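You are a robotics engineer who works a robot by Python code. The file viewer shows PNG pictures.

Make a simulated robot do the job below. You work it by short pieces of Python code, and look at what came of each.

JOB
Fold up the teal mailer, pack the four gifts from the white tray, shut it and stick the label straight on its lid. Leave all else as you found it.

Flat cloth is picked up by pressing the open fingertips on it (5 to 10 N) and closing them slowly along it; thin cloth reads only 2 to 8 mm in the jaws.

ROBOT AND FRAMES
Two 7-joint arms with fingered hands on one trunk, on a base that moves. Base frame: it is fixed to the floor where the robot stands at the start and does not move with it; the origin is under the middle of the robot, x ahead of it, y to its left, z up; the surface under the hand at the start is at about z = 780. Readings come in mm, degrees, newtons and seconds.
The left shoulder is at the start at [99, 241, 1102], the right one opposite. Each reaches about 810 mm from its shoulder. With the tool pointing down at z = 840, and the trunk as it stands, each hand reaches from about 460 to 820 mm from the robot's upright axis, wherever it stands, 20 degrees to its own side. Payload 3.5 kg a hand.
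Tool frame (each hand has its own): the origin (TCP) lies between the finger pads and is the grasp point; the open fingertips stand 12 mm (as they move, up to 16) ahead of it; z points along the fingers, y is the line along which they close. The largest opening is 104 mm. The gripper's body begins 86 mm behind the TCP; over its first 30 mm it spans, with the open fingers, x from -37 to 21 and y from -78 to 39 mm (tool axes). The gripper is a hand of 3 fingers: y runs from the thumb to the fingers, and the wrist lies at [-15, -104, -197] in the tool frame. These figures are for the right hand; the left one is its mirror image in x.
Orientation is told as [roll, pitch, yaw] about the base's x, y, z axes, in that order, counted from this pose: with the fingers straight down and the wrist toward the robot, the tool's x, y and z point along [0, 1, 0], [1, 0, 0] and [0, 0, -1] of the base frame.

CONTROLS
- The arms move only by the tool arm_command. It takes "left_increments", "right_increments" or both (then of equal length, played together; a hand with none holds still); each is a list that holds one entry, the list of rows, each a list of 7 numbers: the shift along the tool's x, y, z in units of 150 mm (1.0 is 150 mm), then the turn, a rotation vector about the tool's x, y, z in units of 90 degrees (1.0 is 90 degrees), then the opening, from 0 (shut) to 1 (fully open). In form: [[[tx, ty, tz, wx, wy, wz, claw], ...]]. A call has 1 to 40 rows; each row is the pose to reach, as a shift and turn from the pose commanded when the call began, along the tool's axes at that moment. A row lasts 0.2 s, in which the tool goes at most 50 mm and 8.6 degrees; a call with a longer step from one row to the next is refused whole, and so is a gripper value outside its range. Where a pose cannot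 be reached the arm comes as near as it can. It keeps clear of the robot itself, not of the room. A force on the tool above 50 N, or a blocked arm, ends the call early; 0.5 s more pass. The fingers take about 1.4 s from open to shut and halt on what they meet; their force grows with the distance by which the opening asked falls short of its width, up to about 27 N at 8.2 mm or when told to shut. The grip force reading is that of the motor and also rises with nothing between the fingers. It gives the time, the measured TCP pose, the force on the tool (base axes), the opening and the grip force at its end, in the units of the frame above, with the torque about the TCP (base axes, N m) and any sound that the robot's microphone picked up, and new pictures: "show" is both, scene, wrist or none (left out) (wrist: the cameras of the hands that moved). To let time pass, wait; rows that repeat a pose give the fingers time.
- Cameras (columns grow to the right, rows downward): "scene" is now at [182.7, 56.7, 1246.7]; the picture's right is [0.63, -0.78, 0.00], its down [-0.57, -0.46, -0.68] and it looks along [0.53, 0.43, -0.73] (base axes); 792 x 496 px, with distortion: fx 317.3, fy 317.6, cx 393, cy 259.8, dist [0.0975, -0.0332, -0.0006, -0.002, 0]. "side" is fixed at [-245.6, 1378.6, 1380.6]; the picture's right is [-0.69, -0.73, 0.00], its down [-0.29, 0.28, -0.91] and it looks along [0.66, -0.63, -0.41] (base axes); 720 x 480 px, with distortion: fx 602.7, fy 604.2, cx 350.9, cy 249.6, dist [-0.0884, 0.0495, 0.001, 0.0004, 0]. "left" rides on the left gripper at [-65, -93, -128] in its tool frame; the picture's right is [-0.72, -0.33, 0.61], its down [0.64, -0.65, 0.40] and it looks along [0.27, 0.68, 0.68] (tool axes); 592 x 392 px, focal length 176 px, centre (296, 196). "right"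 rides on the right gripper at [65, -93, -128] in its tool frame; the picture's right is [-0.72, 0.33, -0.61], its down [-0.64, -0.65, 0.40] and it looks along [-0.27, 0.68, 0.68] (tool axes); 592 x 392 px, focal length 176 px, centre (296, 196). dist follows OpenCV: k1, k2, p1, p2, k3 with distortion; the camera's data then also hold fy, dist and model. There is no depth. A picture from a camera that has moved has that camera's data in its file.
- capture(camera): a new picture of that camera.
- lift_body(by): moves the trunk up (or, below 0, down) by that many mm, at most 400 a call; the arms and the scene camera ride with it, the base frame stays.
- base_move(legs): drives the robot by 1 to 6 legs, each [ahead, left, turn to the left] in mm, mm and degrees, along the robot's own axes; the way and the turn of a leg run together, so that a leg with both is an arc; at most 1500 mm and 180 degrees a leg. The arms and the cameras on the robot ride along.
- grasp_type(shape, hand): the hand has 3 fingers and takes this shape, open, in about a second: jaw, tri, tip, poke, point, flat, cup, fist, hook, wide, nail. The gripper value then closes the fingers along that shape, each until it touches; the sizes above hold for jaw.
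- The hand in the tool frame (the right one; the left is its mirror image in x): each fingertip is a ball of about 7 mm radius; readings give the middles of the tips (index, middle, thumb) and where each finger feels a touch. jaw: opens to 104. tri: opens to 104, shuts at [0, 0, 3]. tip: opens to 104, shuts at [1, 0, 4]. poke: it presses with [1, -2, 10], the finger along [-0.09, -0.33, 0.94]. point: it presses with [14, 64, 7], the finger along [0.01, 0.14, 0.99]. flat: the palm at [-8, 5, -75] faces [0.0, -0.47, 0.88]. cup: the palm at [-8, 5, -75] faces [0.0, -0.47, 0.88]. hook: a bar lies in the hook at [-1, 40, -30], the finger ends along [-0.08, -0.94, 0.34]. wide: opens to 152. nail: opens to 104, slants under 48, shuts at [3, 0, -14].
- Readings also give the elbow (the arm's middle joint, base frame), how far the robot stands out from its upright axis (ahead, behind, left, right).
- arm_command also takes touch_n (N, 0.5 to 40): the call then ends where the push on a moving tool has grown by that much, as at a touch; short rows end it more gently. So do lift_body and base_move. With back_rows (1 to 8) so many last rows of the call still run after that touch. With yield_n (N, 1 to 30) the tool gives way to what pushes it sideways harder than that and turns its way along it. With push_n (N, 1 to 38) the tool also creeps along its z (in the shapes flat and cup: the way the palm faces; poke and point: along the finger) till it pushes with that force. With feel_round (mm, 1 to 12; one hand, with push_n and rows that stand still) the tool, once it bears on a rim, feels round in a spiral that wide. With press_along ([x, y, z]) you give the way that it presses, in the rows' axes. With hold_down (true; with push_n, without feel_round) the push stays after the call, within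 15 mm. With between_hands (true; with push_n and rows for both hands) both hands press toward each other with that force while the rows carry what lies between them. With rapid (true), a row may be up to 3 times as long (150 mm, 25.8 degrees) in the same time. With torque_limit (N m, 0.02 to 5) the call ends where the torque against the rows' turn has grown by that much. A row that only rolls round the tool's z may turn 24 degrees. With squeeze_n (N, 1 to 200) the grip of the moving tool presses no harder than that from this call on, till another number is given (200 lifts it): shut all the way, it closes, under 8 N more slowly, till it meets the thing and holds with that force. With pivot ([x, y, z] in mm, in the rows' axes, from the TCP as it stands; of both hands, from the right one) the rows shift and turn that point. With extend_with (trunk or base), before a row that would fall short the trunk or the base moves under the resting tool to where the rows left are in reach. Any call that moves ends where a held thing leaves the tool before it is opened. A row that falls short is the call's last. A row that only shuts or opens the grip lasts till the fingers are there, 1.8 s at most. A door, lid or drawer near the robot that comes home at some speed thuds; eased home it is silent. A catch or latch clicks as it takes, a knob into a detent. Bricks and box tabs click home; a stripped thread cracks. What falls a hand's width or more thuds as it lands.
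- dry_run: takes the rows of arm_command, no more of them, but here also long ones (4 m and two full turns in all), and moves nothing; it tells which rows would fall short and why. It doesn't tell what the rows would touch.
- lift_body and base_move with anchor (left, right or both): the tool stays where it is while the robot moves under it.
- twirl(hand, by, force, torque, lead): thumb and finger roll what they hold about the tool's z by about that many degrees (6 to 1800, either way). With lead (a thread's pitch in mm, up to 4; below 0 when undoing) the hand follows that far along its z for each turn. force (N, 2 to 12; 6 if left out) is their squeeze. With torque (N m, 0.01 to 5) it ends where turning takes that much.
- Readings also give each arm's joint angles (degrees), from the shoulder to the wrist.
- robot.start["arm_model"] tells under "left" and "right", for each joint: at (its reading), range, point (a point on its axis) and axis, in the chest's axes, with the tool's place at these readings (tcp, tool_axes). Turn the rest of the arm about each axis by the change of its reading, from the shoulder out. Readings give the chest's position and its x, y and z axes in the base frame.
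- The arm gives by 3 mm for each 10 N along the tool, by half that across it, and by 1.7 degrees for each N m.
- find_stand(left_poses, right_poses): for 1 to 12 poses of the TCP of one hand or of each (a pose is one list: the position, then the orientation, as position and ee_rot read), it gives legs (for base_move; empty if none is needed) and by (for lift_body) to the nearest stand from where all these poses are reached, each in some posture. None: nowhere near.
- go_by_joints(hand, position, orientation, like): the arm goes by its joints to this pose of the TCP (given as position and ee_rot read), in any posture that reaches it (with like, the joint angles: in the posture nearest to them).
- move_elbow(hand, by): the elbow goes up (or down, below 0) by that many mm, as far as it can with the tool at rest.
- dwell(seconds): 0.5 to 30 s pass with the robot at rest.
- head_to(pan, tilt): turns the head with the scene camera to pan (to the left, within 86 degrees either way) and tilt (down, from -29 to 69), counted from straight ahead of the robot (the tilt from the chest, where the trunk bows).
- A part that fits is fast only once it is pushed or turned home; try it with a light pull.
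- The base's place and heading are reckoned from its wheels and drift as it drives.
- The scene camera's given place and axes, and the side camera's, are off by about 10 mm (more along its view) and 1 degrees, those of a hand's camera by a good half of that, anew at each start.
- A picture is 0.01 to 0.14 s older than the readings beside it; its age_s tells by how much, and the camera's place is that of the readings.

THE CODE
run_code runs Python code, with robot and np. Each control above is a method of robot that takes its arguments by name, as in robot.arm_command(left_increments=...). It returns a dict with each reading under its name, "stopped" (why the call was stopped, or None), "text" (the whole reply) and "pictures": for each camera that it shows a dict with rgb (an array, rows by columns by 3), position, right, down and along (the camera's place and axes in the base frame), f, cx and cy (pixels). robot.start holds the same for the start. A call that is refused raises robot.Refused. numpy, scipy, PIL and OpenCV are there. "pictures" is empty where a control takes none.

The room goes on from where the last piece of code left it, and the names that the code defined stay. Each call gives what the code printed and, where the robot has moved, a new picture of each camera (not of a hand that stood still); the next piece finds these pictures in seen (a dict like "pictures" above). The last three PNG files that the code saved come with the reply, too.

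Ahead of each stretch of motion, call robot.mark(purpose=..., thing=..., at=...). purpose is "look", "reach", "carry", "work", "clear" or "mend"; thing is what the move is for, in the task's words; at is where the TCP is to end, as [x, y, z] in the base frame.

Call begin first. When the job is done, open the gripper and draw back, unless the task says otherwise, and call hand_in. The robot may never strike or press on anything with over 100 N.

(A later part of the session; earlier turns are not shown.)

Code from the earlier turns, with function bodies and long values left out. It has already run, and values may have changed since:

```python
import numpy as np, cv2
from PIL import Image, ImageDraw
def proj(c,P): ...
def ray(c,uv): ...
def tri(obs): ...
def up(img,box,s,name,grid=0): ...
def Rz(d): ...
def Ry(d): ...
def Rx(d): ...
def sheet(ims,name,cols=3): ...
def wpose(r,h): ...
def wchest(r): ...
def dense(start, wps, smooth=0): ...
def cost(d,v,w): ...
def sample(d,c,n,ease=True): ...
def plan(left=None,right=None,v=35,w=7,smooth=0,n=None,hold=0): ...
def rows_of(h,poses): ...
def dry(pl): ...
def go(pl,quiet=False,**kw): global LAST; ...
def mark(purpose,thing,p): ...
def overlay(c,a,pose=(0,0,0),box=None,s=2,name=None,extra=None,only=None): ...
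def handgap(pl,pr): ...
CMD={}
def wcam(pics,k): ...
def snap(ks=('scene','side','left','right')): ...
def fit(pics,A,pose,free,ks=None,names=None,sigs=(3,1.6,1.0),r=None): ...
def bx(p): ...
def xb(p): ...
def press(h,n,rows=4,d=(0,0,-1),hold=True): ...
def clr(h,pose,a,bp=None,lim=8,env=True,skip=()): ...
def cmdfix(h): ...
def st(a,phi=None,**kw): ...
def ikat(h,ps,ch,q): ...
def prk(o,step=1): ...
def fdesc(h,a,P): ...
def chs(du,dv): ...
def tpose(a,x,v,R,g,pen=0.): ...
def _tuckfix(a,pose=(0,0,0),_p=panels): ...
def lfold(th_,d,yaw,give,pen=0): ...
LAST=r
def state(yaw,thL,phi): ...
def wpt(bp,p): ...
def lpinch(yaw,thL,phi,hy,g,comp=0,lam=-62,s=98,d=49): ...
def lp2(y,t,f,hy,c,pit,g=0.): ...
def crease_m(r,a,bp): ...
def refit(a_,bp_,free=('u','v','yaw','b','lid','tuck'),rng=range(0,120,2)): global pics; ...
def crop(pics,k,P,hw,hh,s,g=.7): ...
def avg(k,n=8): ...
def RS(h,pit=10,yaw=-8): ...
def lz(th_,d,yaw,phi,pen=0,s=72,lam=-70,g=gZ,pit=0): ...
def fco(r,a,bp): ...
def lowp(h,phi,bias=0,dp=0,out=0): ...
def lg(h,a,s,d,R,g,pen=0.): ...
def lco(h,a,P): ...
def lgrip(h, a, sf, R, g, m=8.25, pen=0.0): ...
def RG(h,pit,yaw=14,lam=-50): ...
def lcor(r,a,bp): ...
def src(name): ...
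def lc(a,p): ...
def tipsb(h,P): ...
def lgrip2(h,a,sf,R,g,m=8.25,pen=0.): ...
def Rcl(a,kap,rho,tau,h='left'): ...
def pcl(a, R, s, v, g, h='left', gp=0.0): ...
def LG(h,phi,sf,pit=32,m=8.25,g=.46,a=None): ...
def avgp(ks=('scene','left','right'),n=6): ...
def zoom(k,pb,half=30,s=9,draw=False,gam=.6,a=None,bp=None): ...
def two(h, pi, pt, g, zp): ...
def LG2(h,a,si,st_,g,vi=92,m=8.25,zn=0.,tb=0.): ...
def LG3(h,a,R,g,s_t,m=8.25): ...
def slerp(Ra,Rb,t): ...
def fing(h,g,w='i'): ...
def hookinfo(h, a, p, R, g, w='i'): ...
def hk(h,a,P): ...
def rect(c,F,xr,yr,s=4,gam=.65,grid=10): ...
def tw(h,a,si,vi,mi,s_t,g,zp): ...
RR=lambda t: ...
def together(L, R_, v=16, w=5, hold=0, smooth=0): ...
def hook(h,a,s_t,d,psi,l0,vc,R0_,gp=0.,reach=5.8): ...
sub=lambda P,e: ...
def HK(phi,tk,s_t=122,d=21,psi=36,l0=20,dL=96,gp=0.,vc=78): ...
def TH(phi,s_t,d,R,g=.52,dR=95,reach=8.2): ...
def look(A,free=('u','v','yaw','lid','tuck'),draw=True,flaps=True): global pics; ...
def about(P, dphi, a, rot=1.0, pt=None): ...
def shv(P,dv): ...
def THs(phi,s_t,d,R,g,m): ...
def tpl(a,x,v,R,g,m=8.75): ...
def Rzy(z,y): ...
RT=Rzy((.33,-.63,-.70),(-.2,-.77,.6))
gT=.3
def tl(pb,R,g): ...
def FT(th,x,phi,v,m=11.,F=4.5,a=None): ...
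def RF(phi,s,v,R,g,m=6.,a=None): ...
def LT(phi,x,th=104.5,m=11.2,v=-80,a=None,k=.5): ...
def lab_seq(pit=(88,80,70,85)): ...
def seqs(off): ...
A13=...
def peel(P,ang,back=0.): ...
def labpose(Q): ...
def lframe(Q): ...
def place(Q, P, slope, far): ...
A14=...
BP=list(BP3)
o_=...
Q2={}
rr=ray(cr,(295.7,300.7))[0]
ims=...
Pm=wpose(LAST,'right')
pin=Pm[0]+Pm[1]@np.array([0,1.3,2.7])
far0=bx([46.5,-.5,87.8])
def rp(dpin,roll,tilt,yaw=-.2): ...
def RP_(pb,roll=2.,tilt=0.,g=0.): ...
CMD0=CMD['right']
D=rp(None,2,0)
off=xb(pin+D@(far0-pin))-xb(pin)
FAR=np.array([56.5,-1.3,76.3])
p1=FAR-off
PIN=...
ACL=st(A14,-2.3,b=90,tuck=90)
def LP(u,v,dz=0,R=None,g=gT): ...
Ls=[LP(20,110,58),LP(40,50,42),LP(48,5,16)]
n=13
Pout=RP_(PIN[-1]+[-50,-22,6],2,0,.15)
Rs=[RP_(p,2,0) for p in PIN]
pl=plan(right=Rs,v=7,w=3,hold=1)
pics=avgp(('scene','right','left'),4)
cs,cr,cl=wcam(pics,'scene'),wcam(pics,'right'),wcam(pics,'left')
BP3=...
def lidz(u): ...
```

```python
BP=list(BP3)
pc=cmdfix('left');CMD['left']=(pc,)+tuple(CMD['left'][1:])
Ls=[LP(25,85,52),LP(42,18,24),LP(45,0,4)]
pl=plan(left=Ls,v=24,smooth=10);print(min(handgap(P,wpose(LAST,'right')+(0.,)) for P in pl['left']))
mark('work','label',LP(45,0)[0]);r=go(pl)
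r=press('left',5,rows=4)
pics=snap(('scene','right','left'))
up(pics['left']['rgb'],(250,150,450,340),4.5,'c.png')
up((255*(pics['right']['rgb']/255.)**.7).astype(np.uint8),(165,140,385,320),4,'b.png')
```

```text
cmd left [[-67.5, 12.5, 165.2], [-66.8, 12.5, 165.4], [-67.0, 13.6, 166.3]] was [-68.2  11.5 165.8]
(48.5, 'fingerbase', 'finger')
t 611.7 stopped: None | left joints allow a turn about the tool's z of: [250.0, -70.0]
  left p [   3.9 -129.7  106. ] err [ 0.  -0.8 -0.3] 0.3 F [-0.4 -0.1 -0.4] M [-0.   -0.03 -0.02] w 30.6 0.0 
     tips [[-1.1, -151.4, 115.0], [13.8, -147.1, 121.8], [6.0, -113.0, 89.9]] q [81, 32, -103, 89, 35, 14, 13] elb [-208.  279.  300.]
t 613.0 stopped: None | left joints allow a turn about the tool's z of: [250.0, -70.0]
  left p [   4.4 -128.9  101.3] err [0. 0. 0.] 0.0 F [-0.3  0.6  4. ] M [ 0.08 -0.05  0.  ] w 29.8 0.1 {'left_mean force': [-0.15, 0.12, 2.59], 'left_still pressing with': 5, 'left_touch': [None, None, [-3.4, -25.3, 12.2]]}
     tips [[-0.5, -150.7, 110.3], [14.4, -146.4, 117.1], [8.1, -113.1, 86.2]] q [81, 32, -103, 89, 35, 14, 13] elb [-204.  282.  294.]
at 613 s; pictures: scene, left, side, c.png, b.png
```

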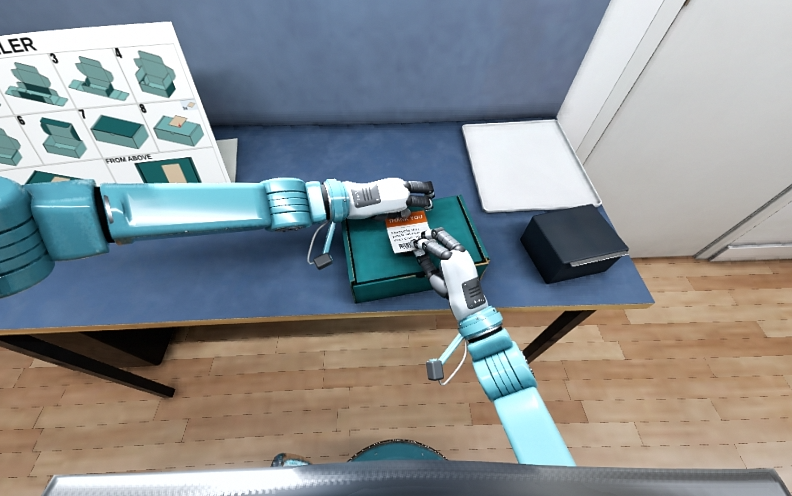

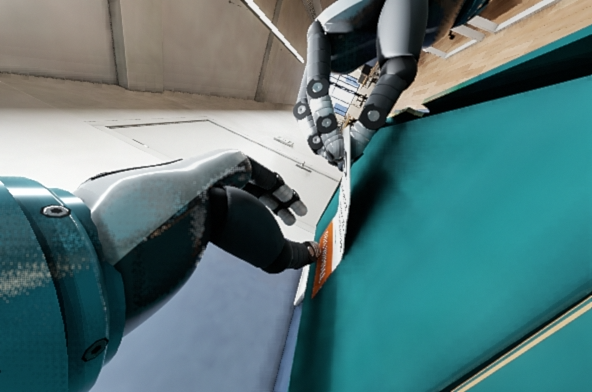

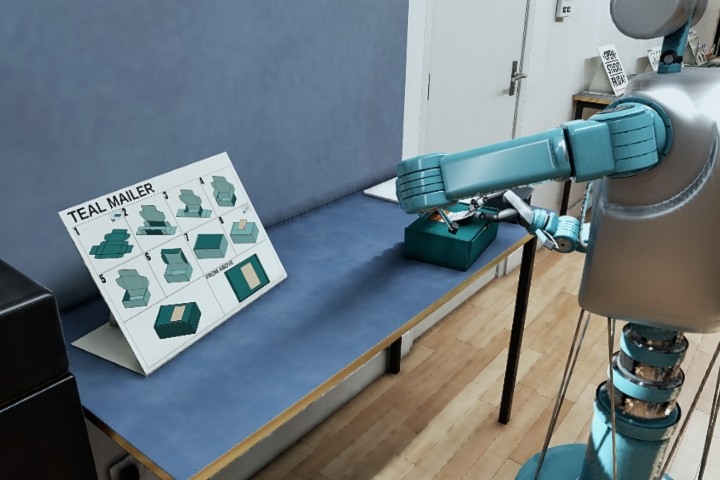

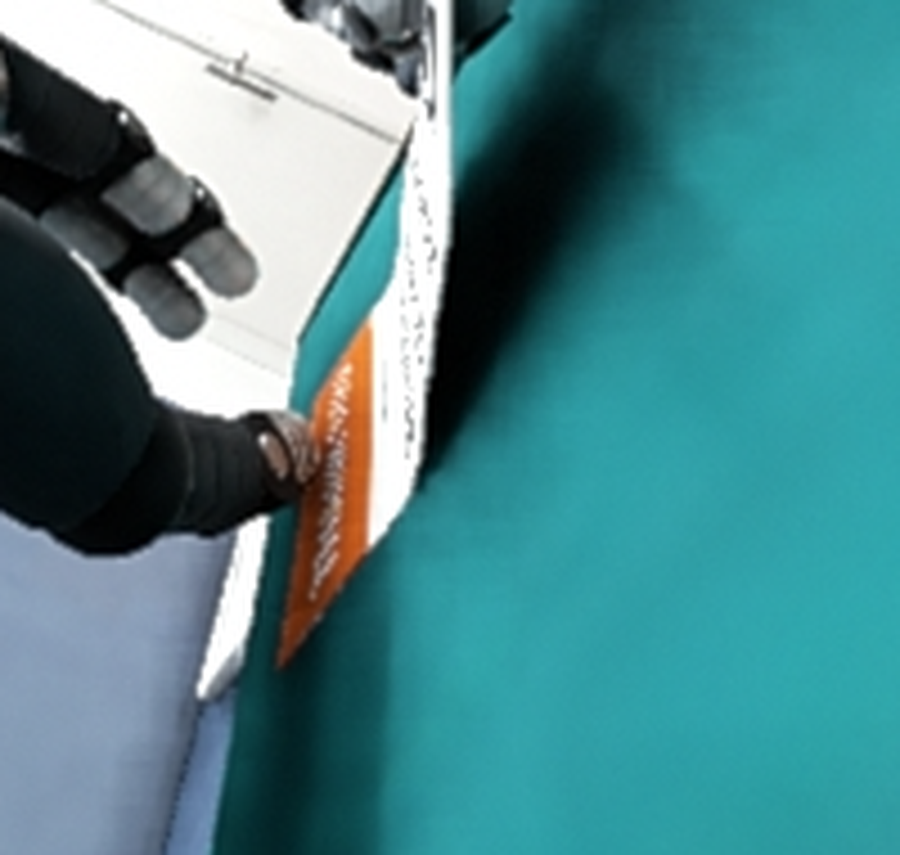

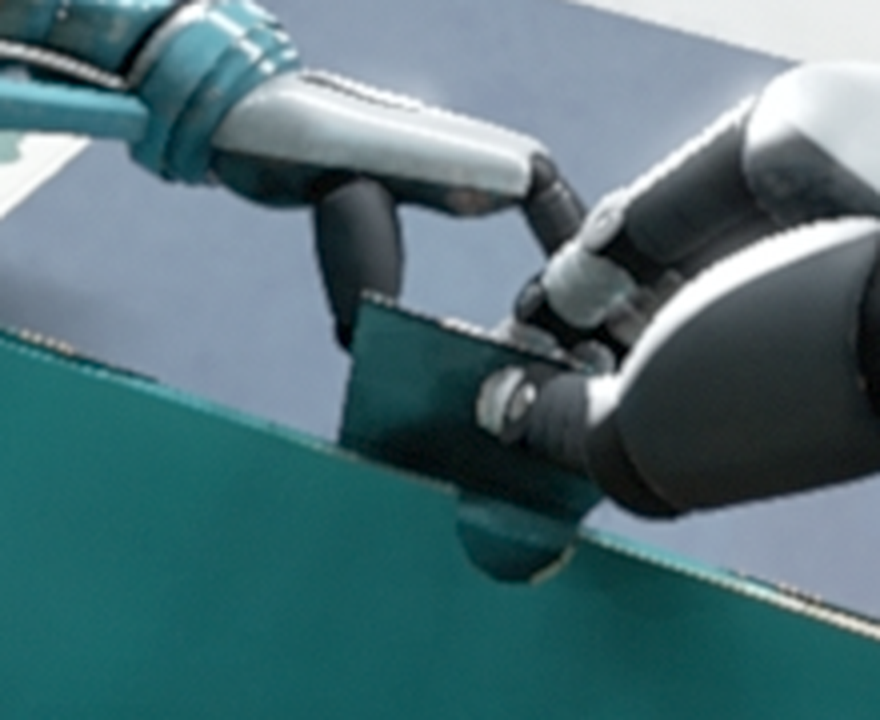

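```python
p_,R_,_=CMD['right'];zb=R_[:,2]*[1,1,0];zb/=np.linalg.norm(zb);eb=Rz(BP[2])@np.array([1.,0,0])
first=[(p_+[0,0,2],R_,.08),(p_+[0,0,4],R_,.15),(p_-4*eb+[0,0,4.5],R_,.17),(p_-12*eb-2*zb+[0,0,5],R_,.17),(p_-20*eb-6*zb+[0,0,7],R_,.17)]
W=[(p_-30*eb-30*zb+[0,0,22],R_,.3),(np.array([-150,-215,150.]),R_,.65),(np.array([-160,-275,170.]),R_,1.)]
d=dense(first[-1],W,8);pl={'right':first+sample(d,cost(d,26,6),8)}
print([clr('right',P,ACL,lim=4) for P in pl['right']]);r=dry(pl)
if 'every row is in reach' in r['text']:
    mark('clear','label',W[-1][0]);r=go(pl);print({k:v for k,v in LAST.items() if k.startswith('left_') and ('press' in k or 'force' in k)})
    pics=snap(('scene','right','left'));up(pics['left']['rgb'],(250,120,450,330),4.5,'c.png');up(pics['scene']['rgb'],(330,170,520,320),5,'a.png')
```

```text
[{}, {}, {}, {}, {}, {}, {}, {}, {}, {}, {}, {}, {}]
DRY 13 rows: every row is in reach
right fingertips at the last pose, as now bent (base frame): [[457.0, 97.0, 955.0], [466.0, 83.0, 953.0], [454.0, 92.0, 945.0]]
t 616.2 stopped: None | right joints allow a turn about the tool's z of: [40.0, -150.0]
  right p [-157.4 -274.8  172.4] err [2.6 0.2 2.4] 0.8 F [-0.3 -0.3 -0.4] M [ 0.    0.01 -0.02] w 94.6 0.1 {'right_touch': [None, None, [1.6, -59.5, 1.4]]}
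     tips [[-135.3, -271.8, 226.2], [-126.0, -285.7, 222.4], [-185.4, -270.5, 112.9]] q [-30, 14, 4, 132, 146, -23, -113] elb [-624. -410.  143.]
{'left_ft_force': [-1.0, -2.0, 4.2], 'left_still pressing with': 5, 'left_grasp_force': 0.1}
at 617 s; pictures: scene, right, side, c.png, a.png
```

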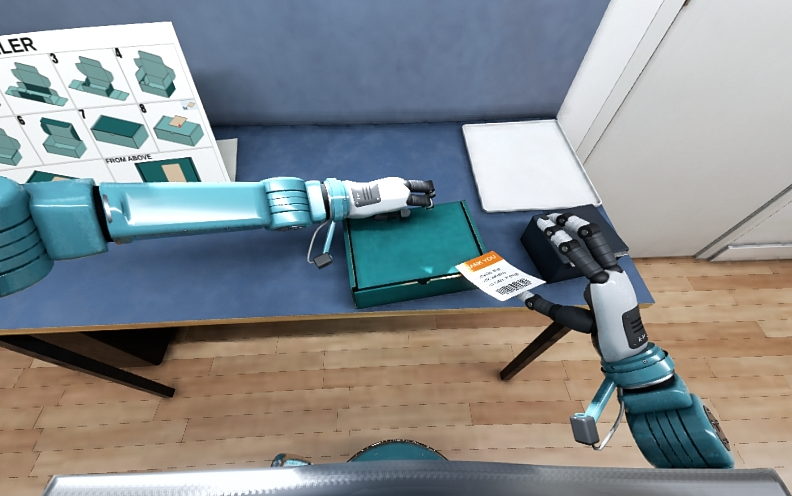

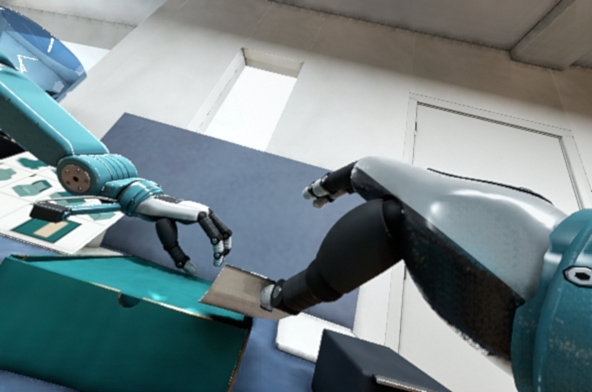

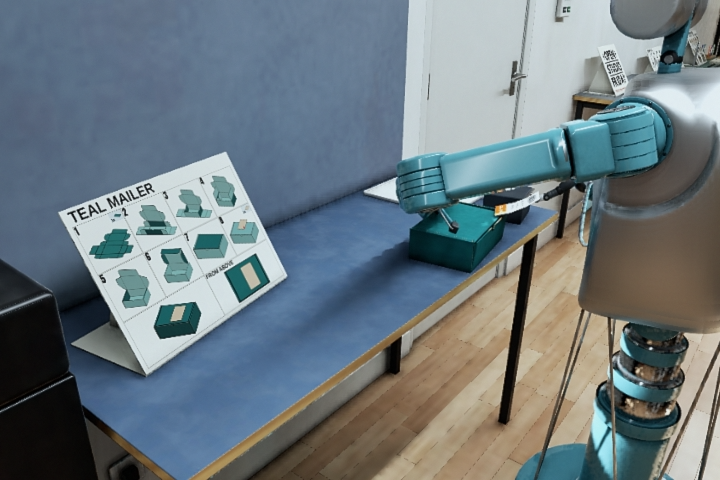

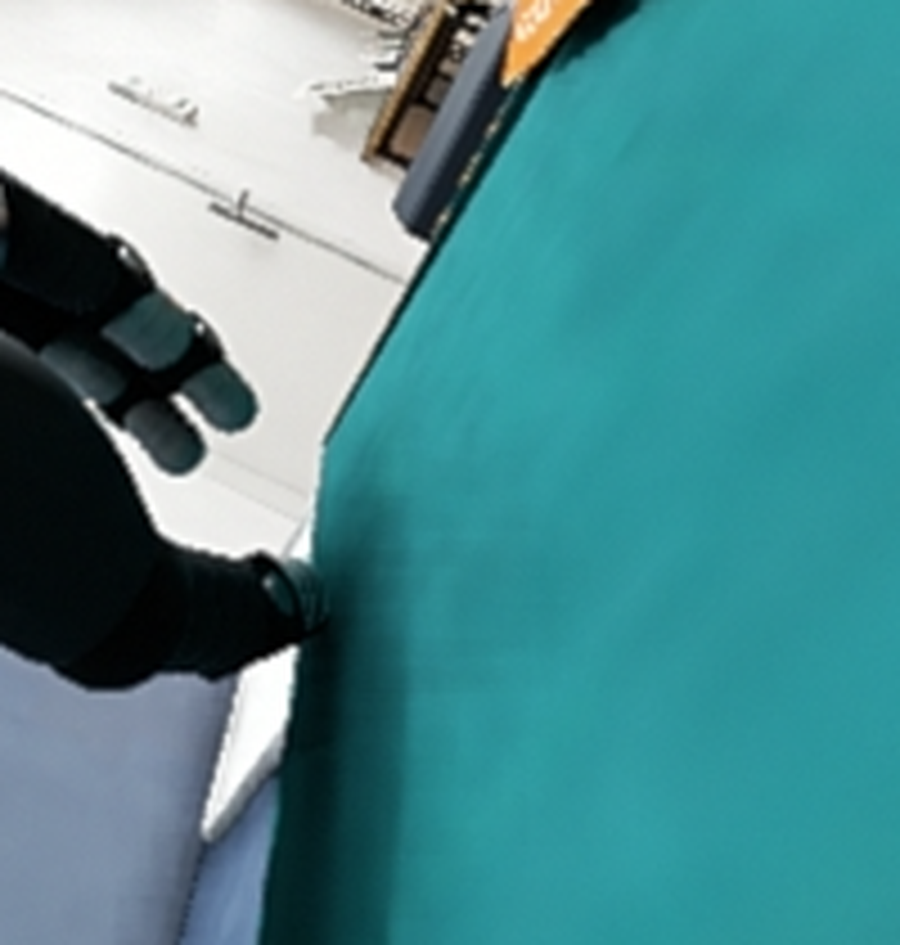

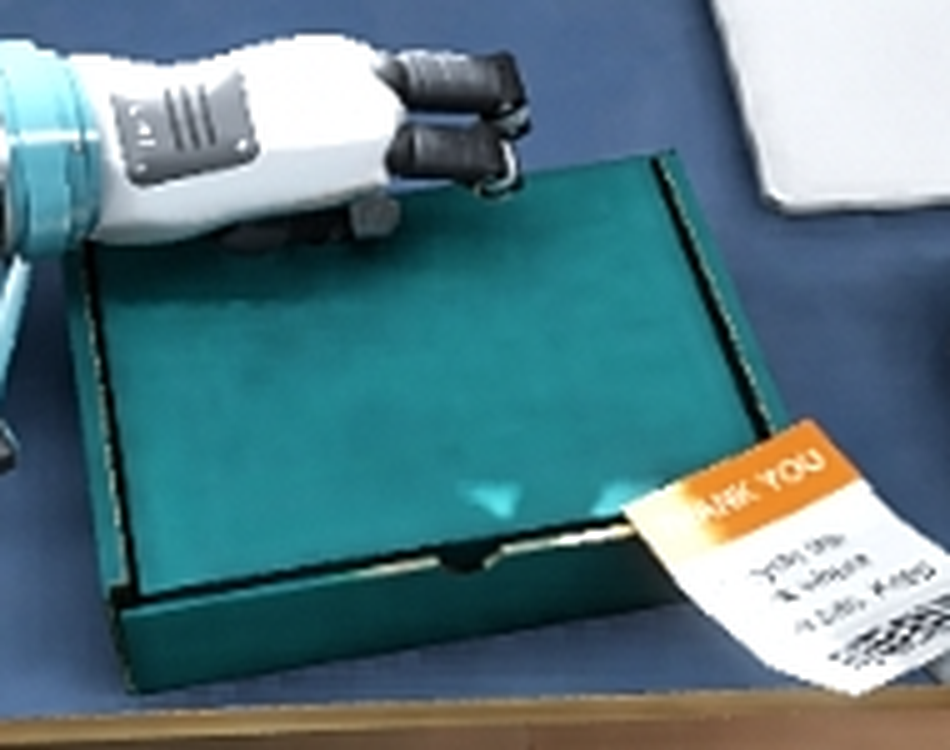

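```python
pics=avgp(('scene','right','left','side'),4)
A15,BP3=fit(pics,dict(A14),[BP[0]-12,BP[1]-4,BP[2]],['u','v','yaw','lid'],ks=['scene','left','right'],names=['front','back','lid','oL','oR'],sigs=(4,2,1.2,.8))
up(pics['scene']['rgb'],(430,225,560,325),8,'a.png',grid=10)
up((255*(pics['right']['rgb']/255.)**.7).astype(np.uint8),(180,235,330,345),7,'b.png',grid=10)
im=Image.fromarray(pics['left']['rgb'][40:170,330:470]).resize((840,780),Image.LANCZOS);im2=Image.fromarray(pics['side']['rgb'][175:235,470:590]).resize((960,480),Image.LANCZOS);sheet([im,im2],'c.png',2)
print(LAST['text'])
```

```text
fit {'f': 88.3, 'efL': 90.0, 'dR': 85.5, 'b': 90.0, 'lid': 91.6, 'efR': 91.0, 'ebR': 91.0, 'ebL': 90.0, 'dL': 87.0, 'oR': 90.0, 'iR': 180.0, 'oL': 90.0, 'iL': 180.0, 'tuck': 90.0} [-51.14, -125.46, 9.6] 429
clock: 616.2
left_position: [601.1, 247.9, 883.9]
left_ee_rot: [28.7, -37.1, -88.3]
left_ft_force: [-1.0, -2.0, 4.2]
left_still pressing with: 5
left_moment: [0.03, -0.03, 0.05]
left_grip_width: 33.9
left_grasp_force: 0.1
left_shape: jaw
left_fingertips: [[-5.8, 23.0, 3.7], [11.1, 22.8, 3.1], [1.8, -25.2, 1.8]]
left_touch: [-, -, [-3.6, -27.8, 12.2]]
left_joint angles: [80.7, 31.8, -103.0, 89.1, 35.2, 13.9, 13.0]
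left_elbow: [352.0, 632.9, 1076.9]
right_position: [455.9, 89.0, 952.2]
right_ee_rot: [41.2, -66.5, -3.4]
right_ft_force: [-0.3, -0.3, -0.4]
right_moment: [0.0, 0.01, -0.02]
right_grip_width: 94.6
right_grasp_force: 0.1
right_shape: jaw
right_fingertips: [[6.2, 57.8, 2.9], [-10.9, 58.9, 3.9], [1.2, -65.9, -1.9]]
right_touch: [-, -, [1.6, -59.5, 1.4]]
right_joint angles: [-30.1, 14.3, 4.0, 132.2, 146.1, -23.3, -113.1]
right_elbow: [5.5, -94.3, 922.9]
right joints allow a turn about the tool's z of: [40.0, -150.0]
trunk travel left (down, up): [-266.0, 488.0]
robot x, y, heading: [55.5, 226.0, 5.8]
stands out: [563.0, 240.0, 447.0, 375.0]
chest position: [113.1, 234.0, 1171.9]
chest axes: [[0.9829, 0.0981, -0.156], [-0.0993, 0.9951, 0.0002], [0.1552, 0.0153, 0.9878]]
head pan, tilt: [0.0, 55.9]
at 624 s; pictures: a.png, b.png, c.png
```

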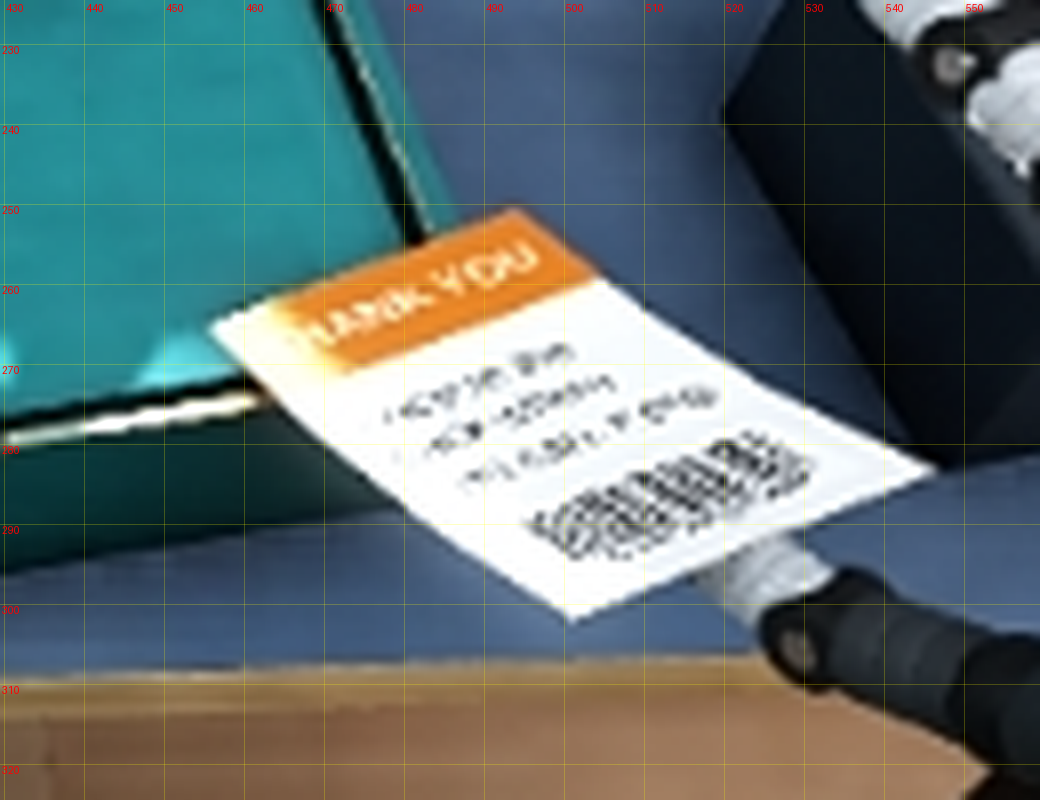

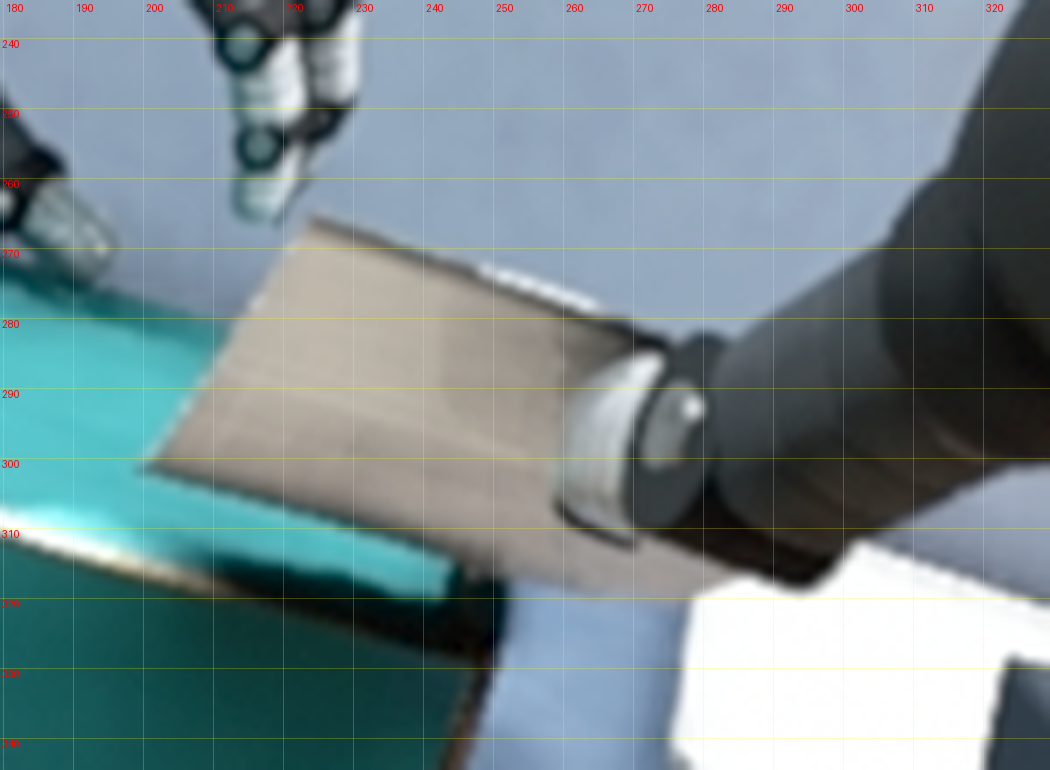

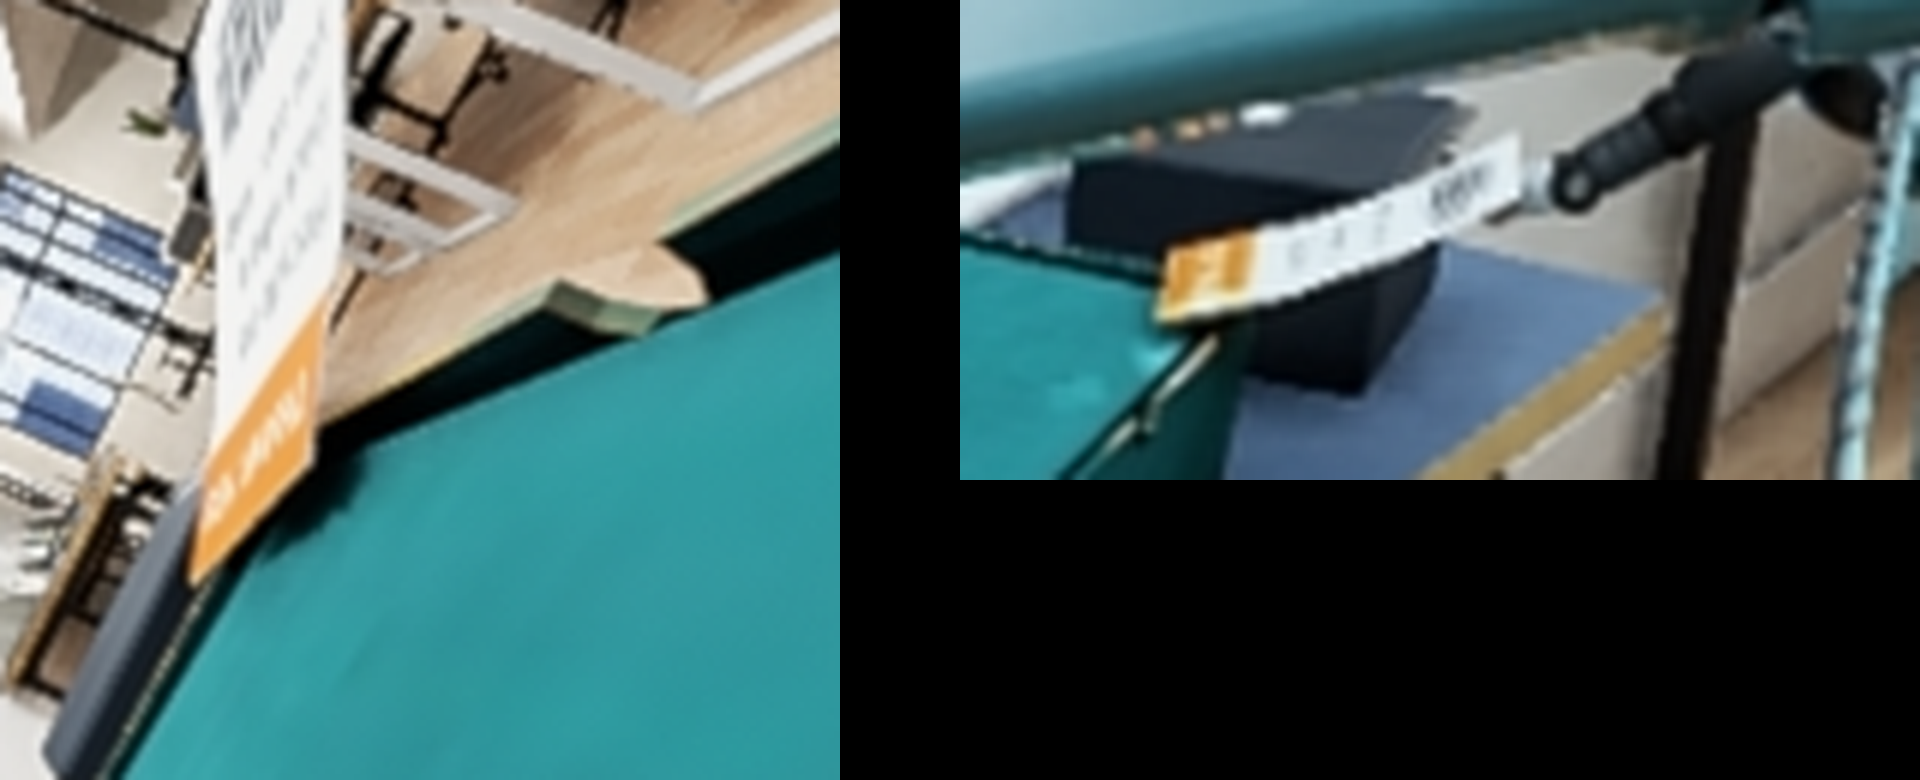

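```python
BP=list(BP3);ACL=st(A15,-1.8,b=90,tuck=90)
pc=cmdfix('right');CMD['right']=(pc,)+tuple(CMD['right'][1:])
p_,R_,_=CMD['right'];e2=np.array([np.cos(np.radians(22)),np.sin(np.radians(22)),0])
W=[(p_+[0,0,25]+8*e2,R_,1.),(p_+[0,0,62]+18*e2,R_,1.)]
mark('mend','label',W[-1][0]);r=go(plan(right=W,v=7,smooth=6),touch_n=3.5)
pics=avgp(('scene','right','left','side'),4)
up(pics['scene']['rgb'],(430,200,580,325),7,'a.png',grid=10)
up((255*(pics['right']['rgb']/255.)**.7).astype(np.uint8),(160,235,330,375),6,'b.png',grid=10)
im=Image.fromarray(pics['left']['rgb'][20:170,290:440]).resize((750,750),Image.LANCZOS);im2=Image.fromarray(pics['side']['rgb'][160:235,470:590]).resize((960,600),Image.LANCZOS);sheet([im,im2],'c.png',2)
```

```text
cmd right [[-157.3, -273.8, 169.2], [-158.1, -273.9, 168.9], [-152.6, -273.9, 178.0]] was [-160. -275.  170.]
t 629.6 stopped: None | right joints allow a turn about the tool's z of: [0.0, -150.0]
  right p [-141.1 -266.5  230.6] err [-1.8  0.6 -3.4] 0.8 F [-0.3  1.   0.5] M [0.   0.   0.02] w 90.5 0.1 {'right_touch': [None, None, [2.0, -48.2, 3.3]]}
     tips [[-119.0, -263.5, 284.4], [-109.7, -277.4, 280.6], [-162.9, -261.8, 181.1]] q [-25, 22, 1, 142, 135, -8, -97] elb [-597. -450.  145.]
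at 635 s; pictures: scene, right, side, a.png, b.png, c.png
```

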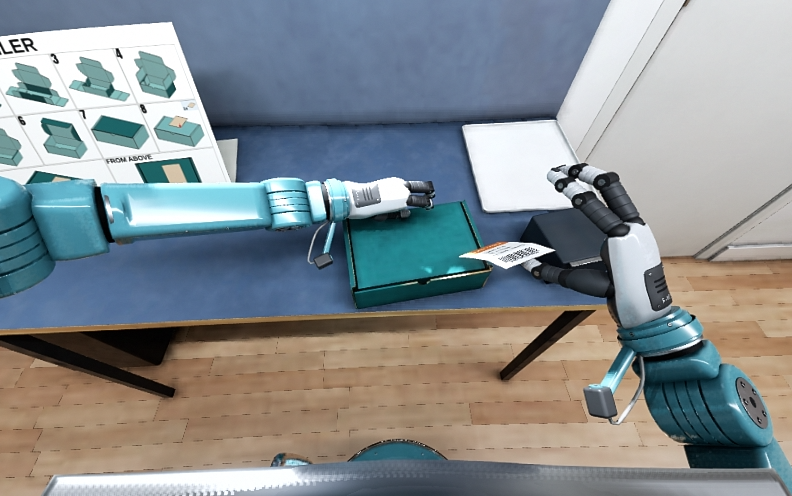

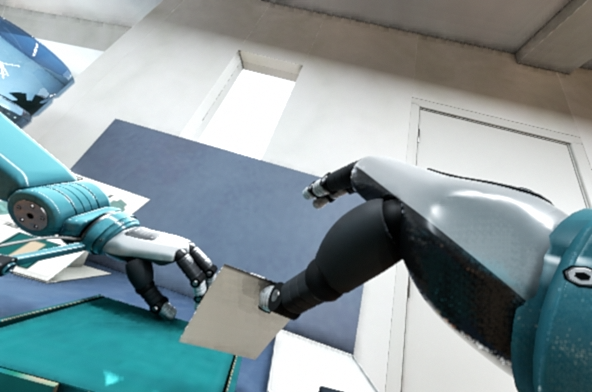

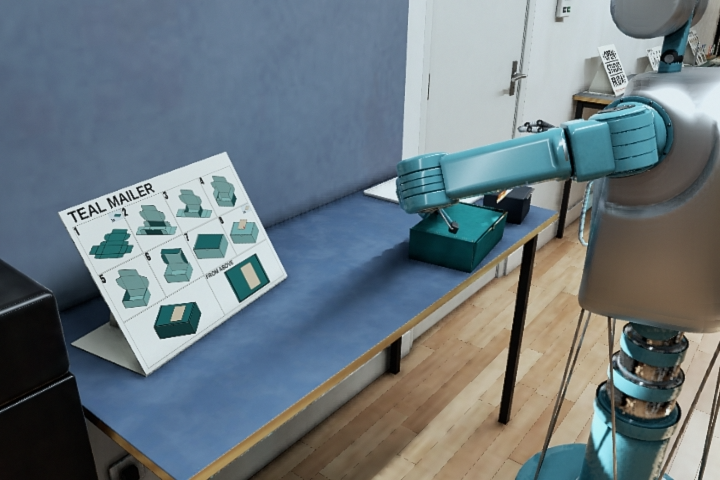

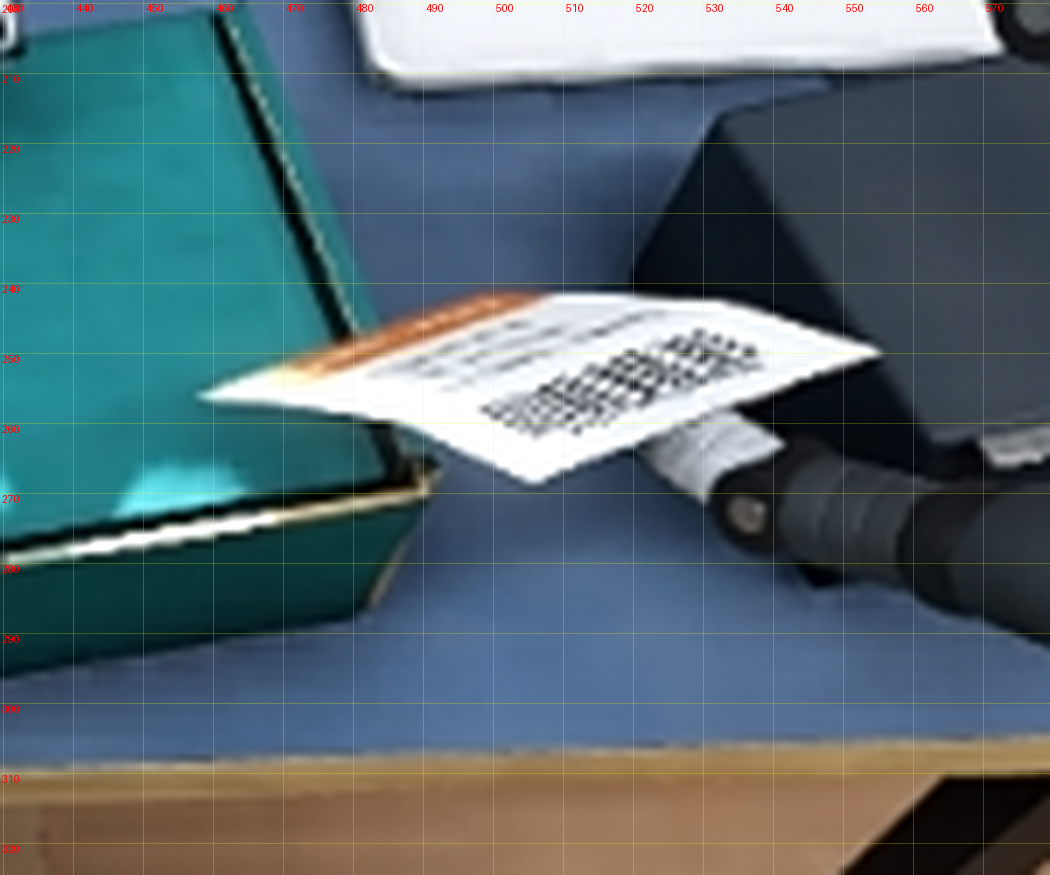

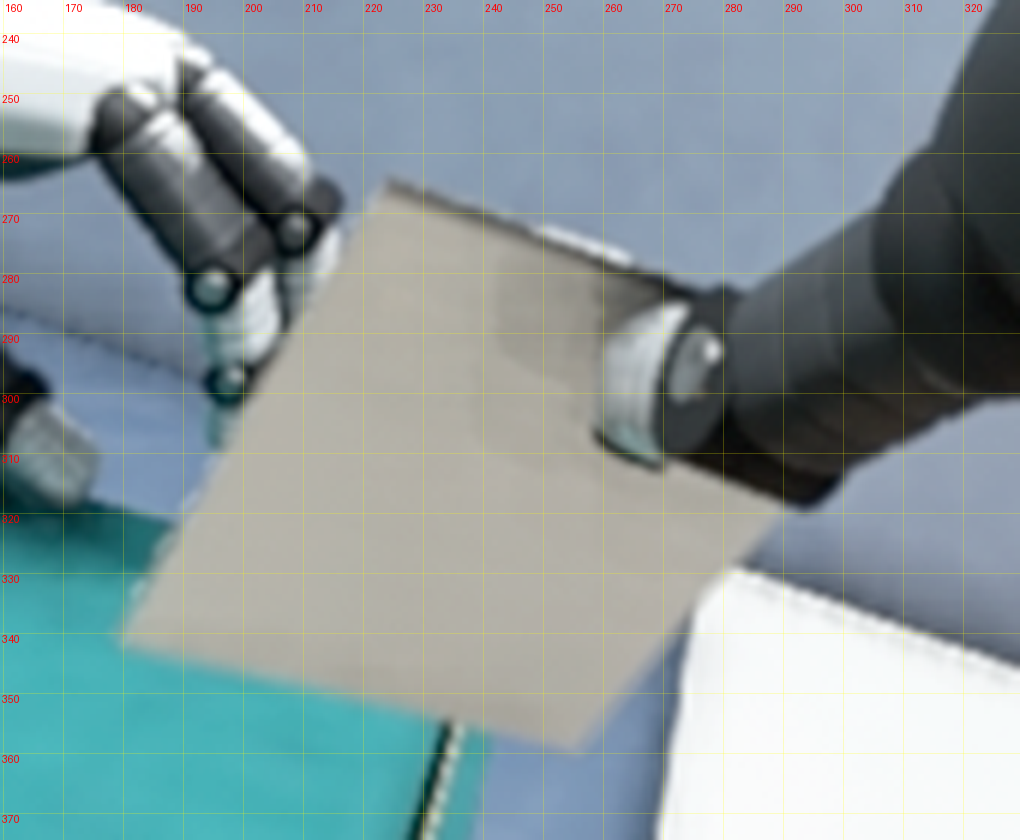

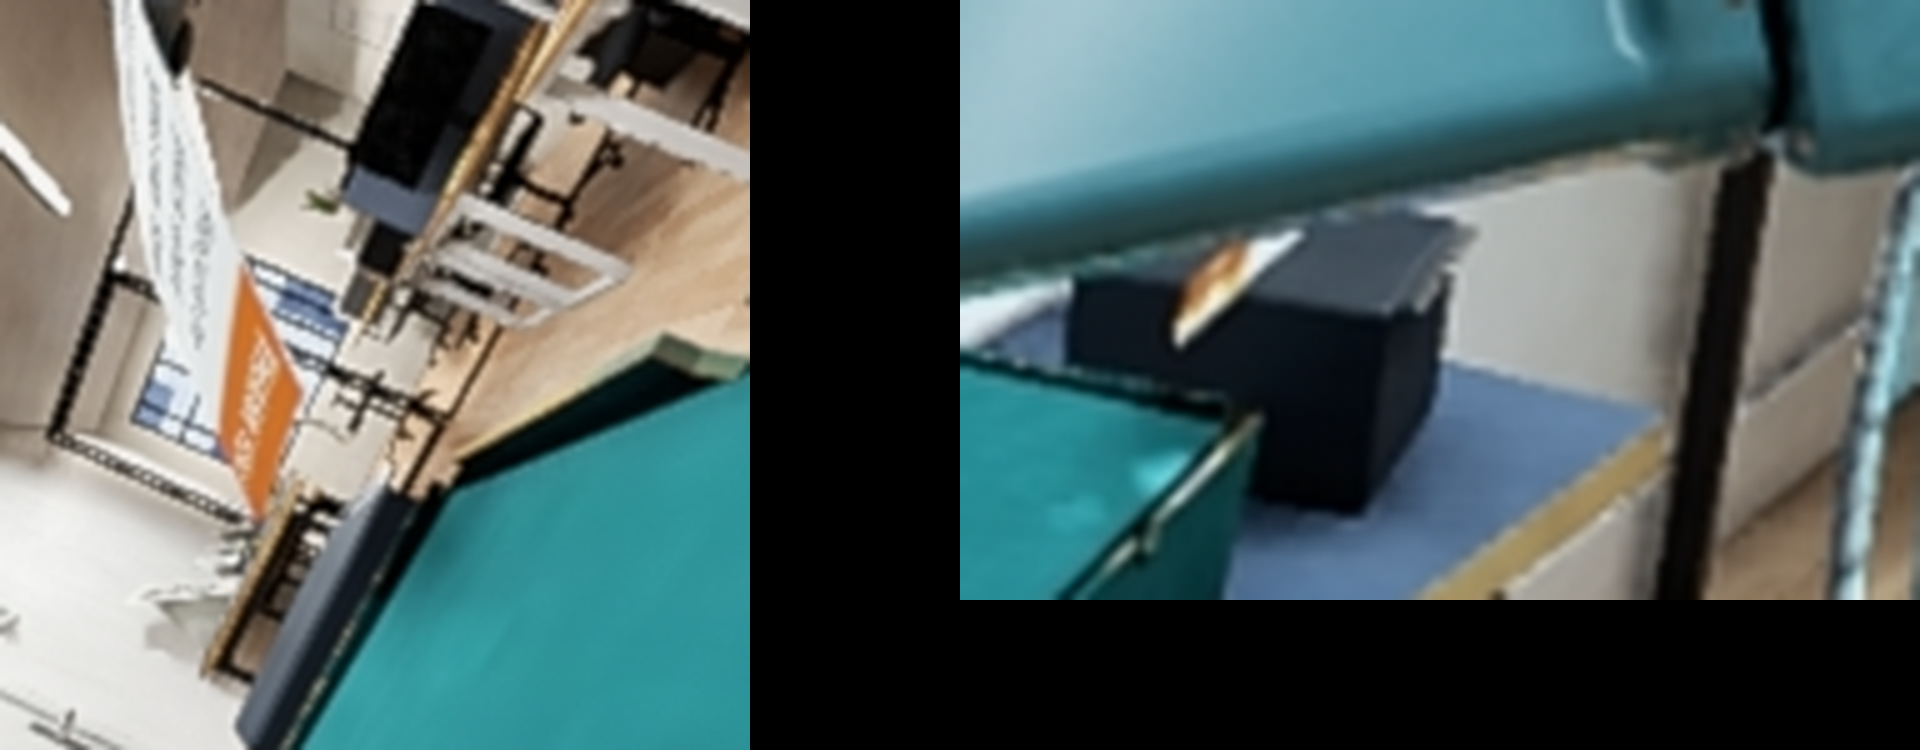

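```python
cs,cr,cl=wcam(pics,'scene'),wcam(pics,'right'),wcam(pics,'left')
o_={'nl':[(cs,(505.5,268.5)),(cr,(223.5,264))],'fl':[(cs,(457.8,256)),(cr,(178.5,342)),(cl,(350.5,98))],'fr':[(cs,(497.5,241.3)),(cr,(256,360)),(cl,(342,124))]}
Q={}
for k,v in o_.items():Q[k],e=tri(v);print(k,np.round(Q[k],1),e)
labpose(Q)
rr=ray(cs,(555.5,249.7))[0];ts=np.arange(300,600,.5);X=cs['position']+ts[:,None]*rr;i=np.argmin(abs(np.linalg.norm(X-Q['nl'],axis=1)-77)+abs(np.linalg.norm(X-Q['fr'],axis=1)-np.linalg.norm(Q['fl']-Q['nl'])));Q['nr']=X[i];print('nr',np.round(X[i],1),np.linalg.norm(X[i]-Q['nl']),np.linalg.norm(X[i]-Q['fr']))
Wn=Q['nl']-Q['nr'];print('near edge yaw',np.degrees(np.arctan2(Wn[1],Wn[0]))-90,'roll',np.degrees(np.arcsin(Wn[2]/np.linalg.norm(Wn))))
p,R=wpose(LAST,'right');print(LAST['right_fingertips'],{k:np.round((v-p)@R,1) for k,v in Q.items()})
for y in(-54,-59,-65):print(y,np.round(proj(cr,p+R@np.array([0,y,2.])),1),np.round(proj(cs,p+R@np.array([0,y,2.])),1))
r=robot.dry_run(right_increments=[[[0,0,0,0,0,0,1.]]]);print(r['text'])
A15,BP3=fit(pics,dict(A15),BP,['u','v','yaw','lid'],ks=['scene','left','right'],names=['front','back','lid','oL','oR'],sigs=(2,1.2,.8))
fit(pics,dict(A15),BP,['u','v','yaw'],ks=['scene'],names=['front','back','lid','oL','oR'],sigs=(2,1.2,.8))
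```

```text
nl [-180.6 -228.   191.9] [array([-0.3,  0.2]), array([ 0.6, -0.2])]
fl [-108.  -191.6  112.8] [array([ 0.1, -0.2]), array([ 0.7, -1.4]), array([ 1.4, -0.2])]
fr [ -78.2 -261.5  108.8] [array([0.8, 0.4]), array([-0.7, -1.3]), array([0.2, 0.6])]
len 113.3 wid 76.1 yaw L 26.7 slope -44.3 yaw W 23.1 roll 3.1 angle 89.6
nr [-150.1 -298.9  188.2] 77.19466899253634 113.48580712770844
near edge yaw 23.24365090336211 roll 2.7718651688794598
[[6.2, 57.8, 2.9], [-10.9, 58.9, 3.9], [1.3, -54.3, 0.2]] {'nl': array([ 40.9, -53.5,   1.2]), 'fl': array([ 16.4, -99.9, 101.7]), 'fr': array([-57.5, -87.3,  88.8]), 'nr': array([-34. , -40.4, -11.8])}
-54 [269.5 294.9] [526.  260.1]
-59 [266.5 302.2] [524.9 263.2]
-65 [262.6 311.4] [523.6 267. ]
every row is in reach
right fingertips at the last pose, as now bent (base frame): [[493.0, 104.0, 1065.0], [504.0, 91.0, 1061.0], [450.0, 101.0, 960.0]]
fit {'f': 88.3, 'efL': 90.0, 'dR': 85.5, 'b': 90.0, 'lid': 92.1, 'efR': 91.0, 'ebR': 91.0, 'ebL': 90.0, 'dL': 87.0, 'oR': 90.0, 'iR': 180.0, 'oL': 90.0, 'iL': 180.0, 'tuck': 90.0} [-50.78, -126.17, 9.9] 409
fit {'f': 88.3, 'efL': 90.0, 'dR': 85.5, 'b': 90.0, 'lid': 92.1, 'efR': 91.0, 'ebR': 91.0, 'ebL': 90.0, 'dL': 87.0, 'oR': 90.0, 'iR': 180.0, 'oL': 90.0, 'iL': 180.0, 'tuck': 90.0} [-51.27, -124.19, 9.52] 214
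at 637 s; pictures: scene, side
```

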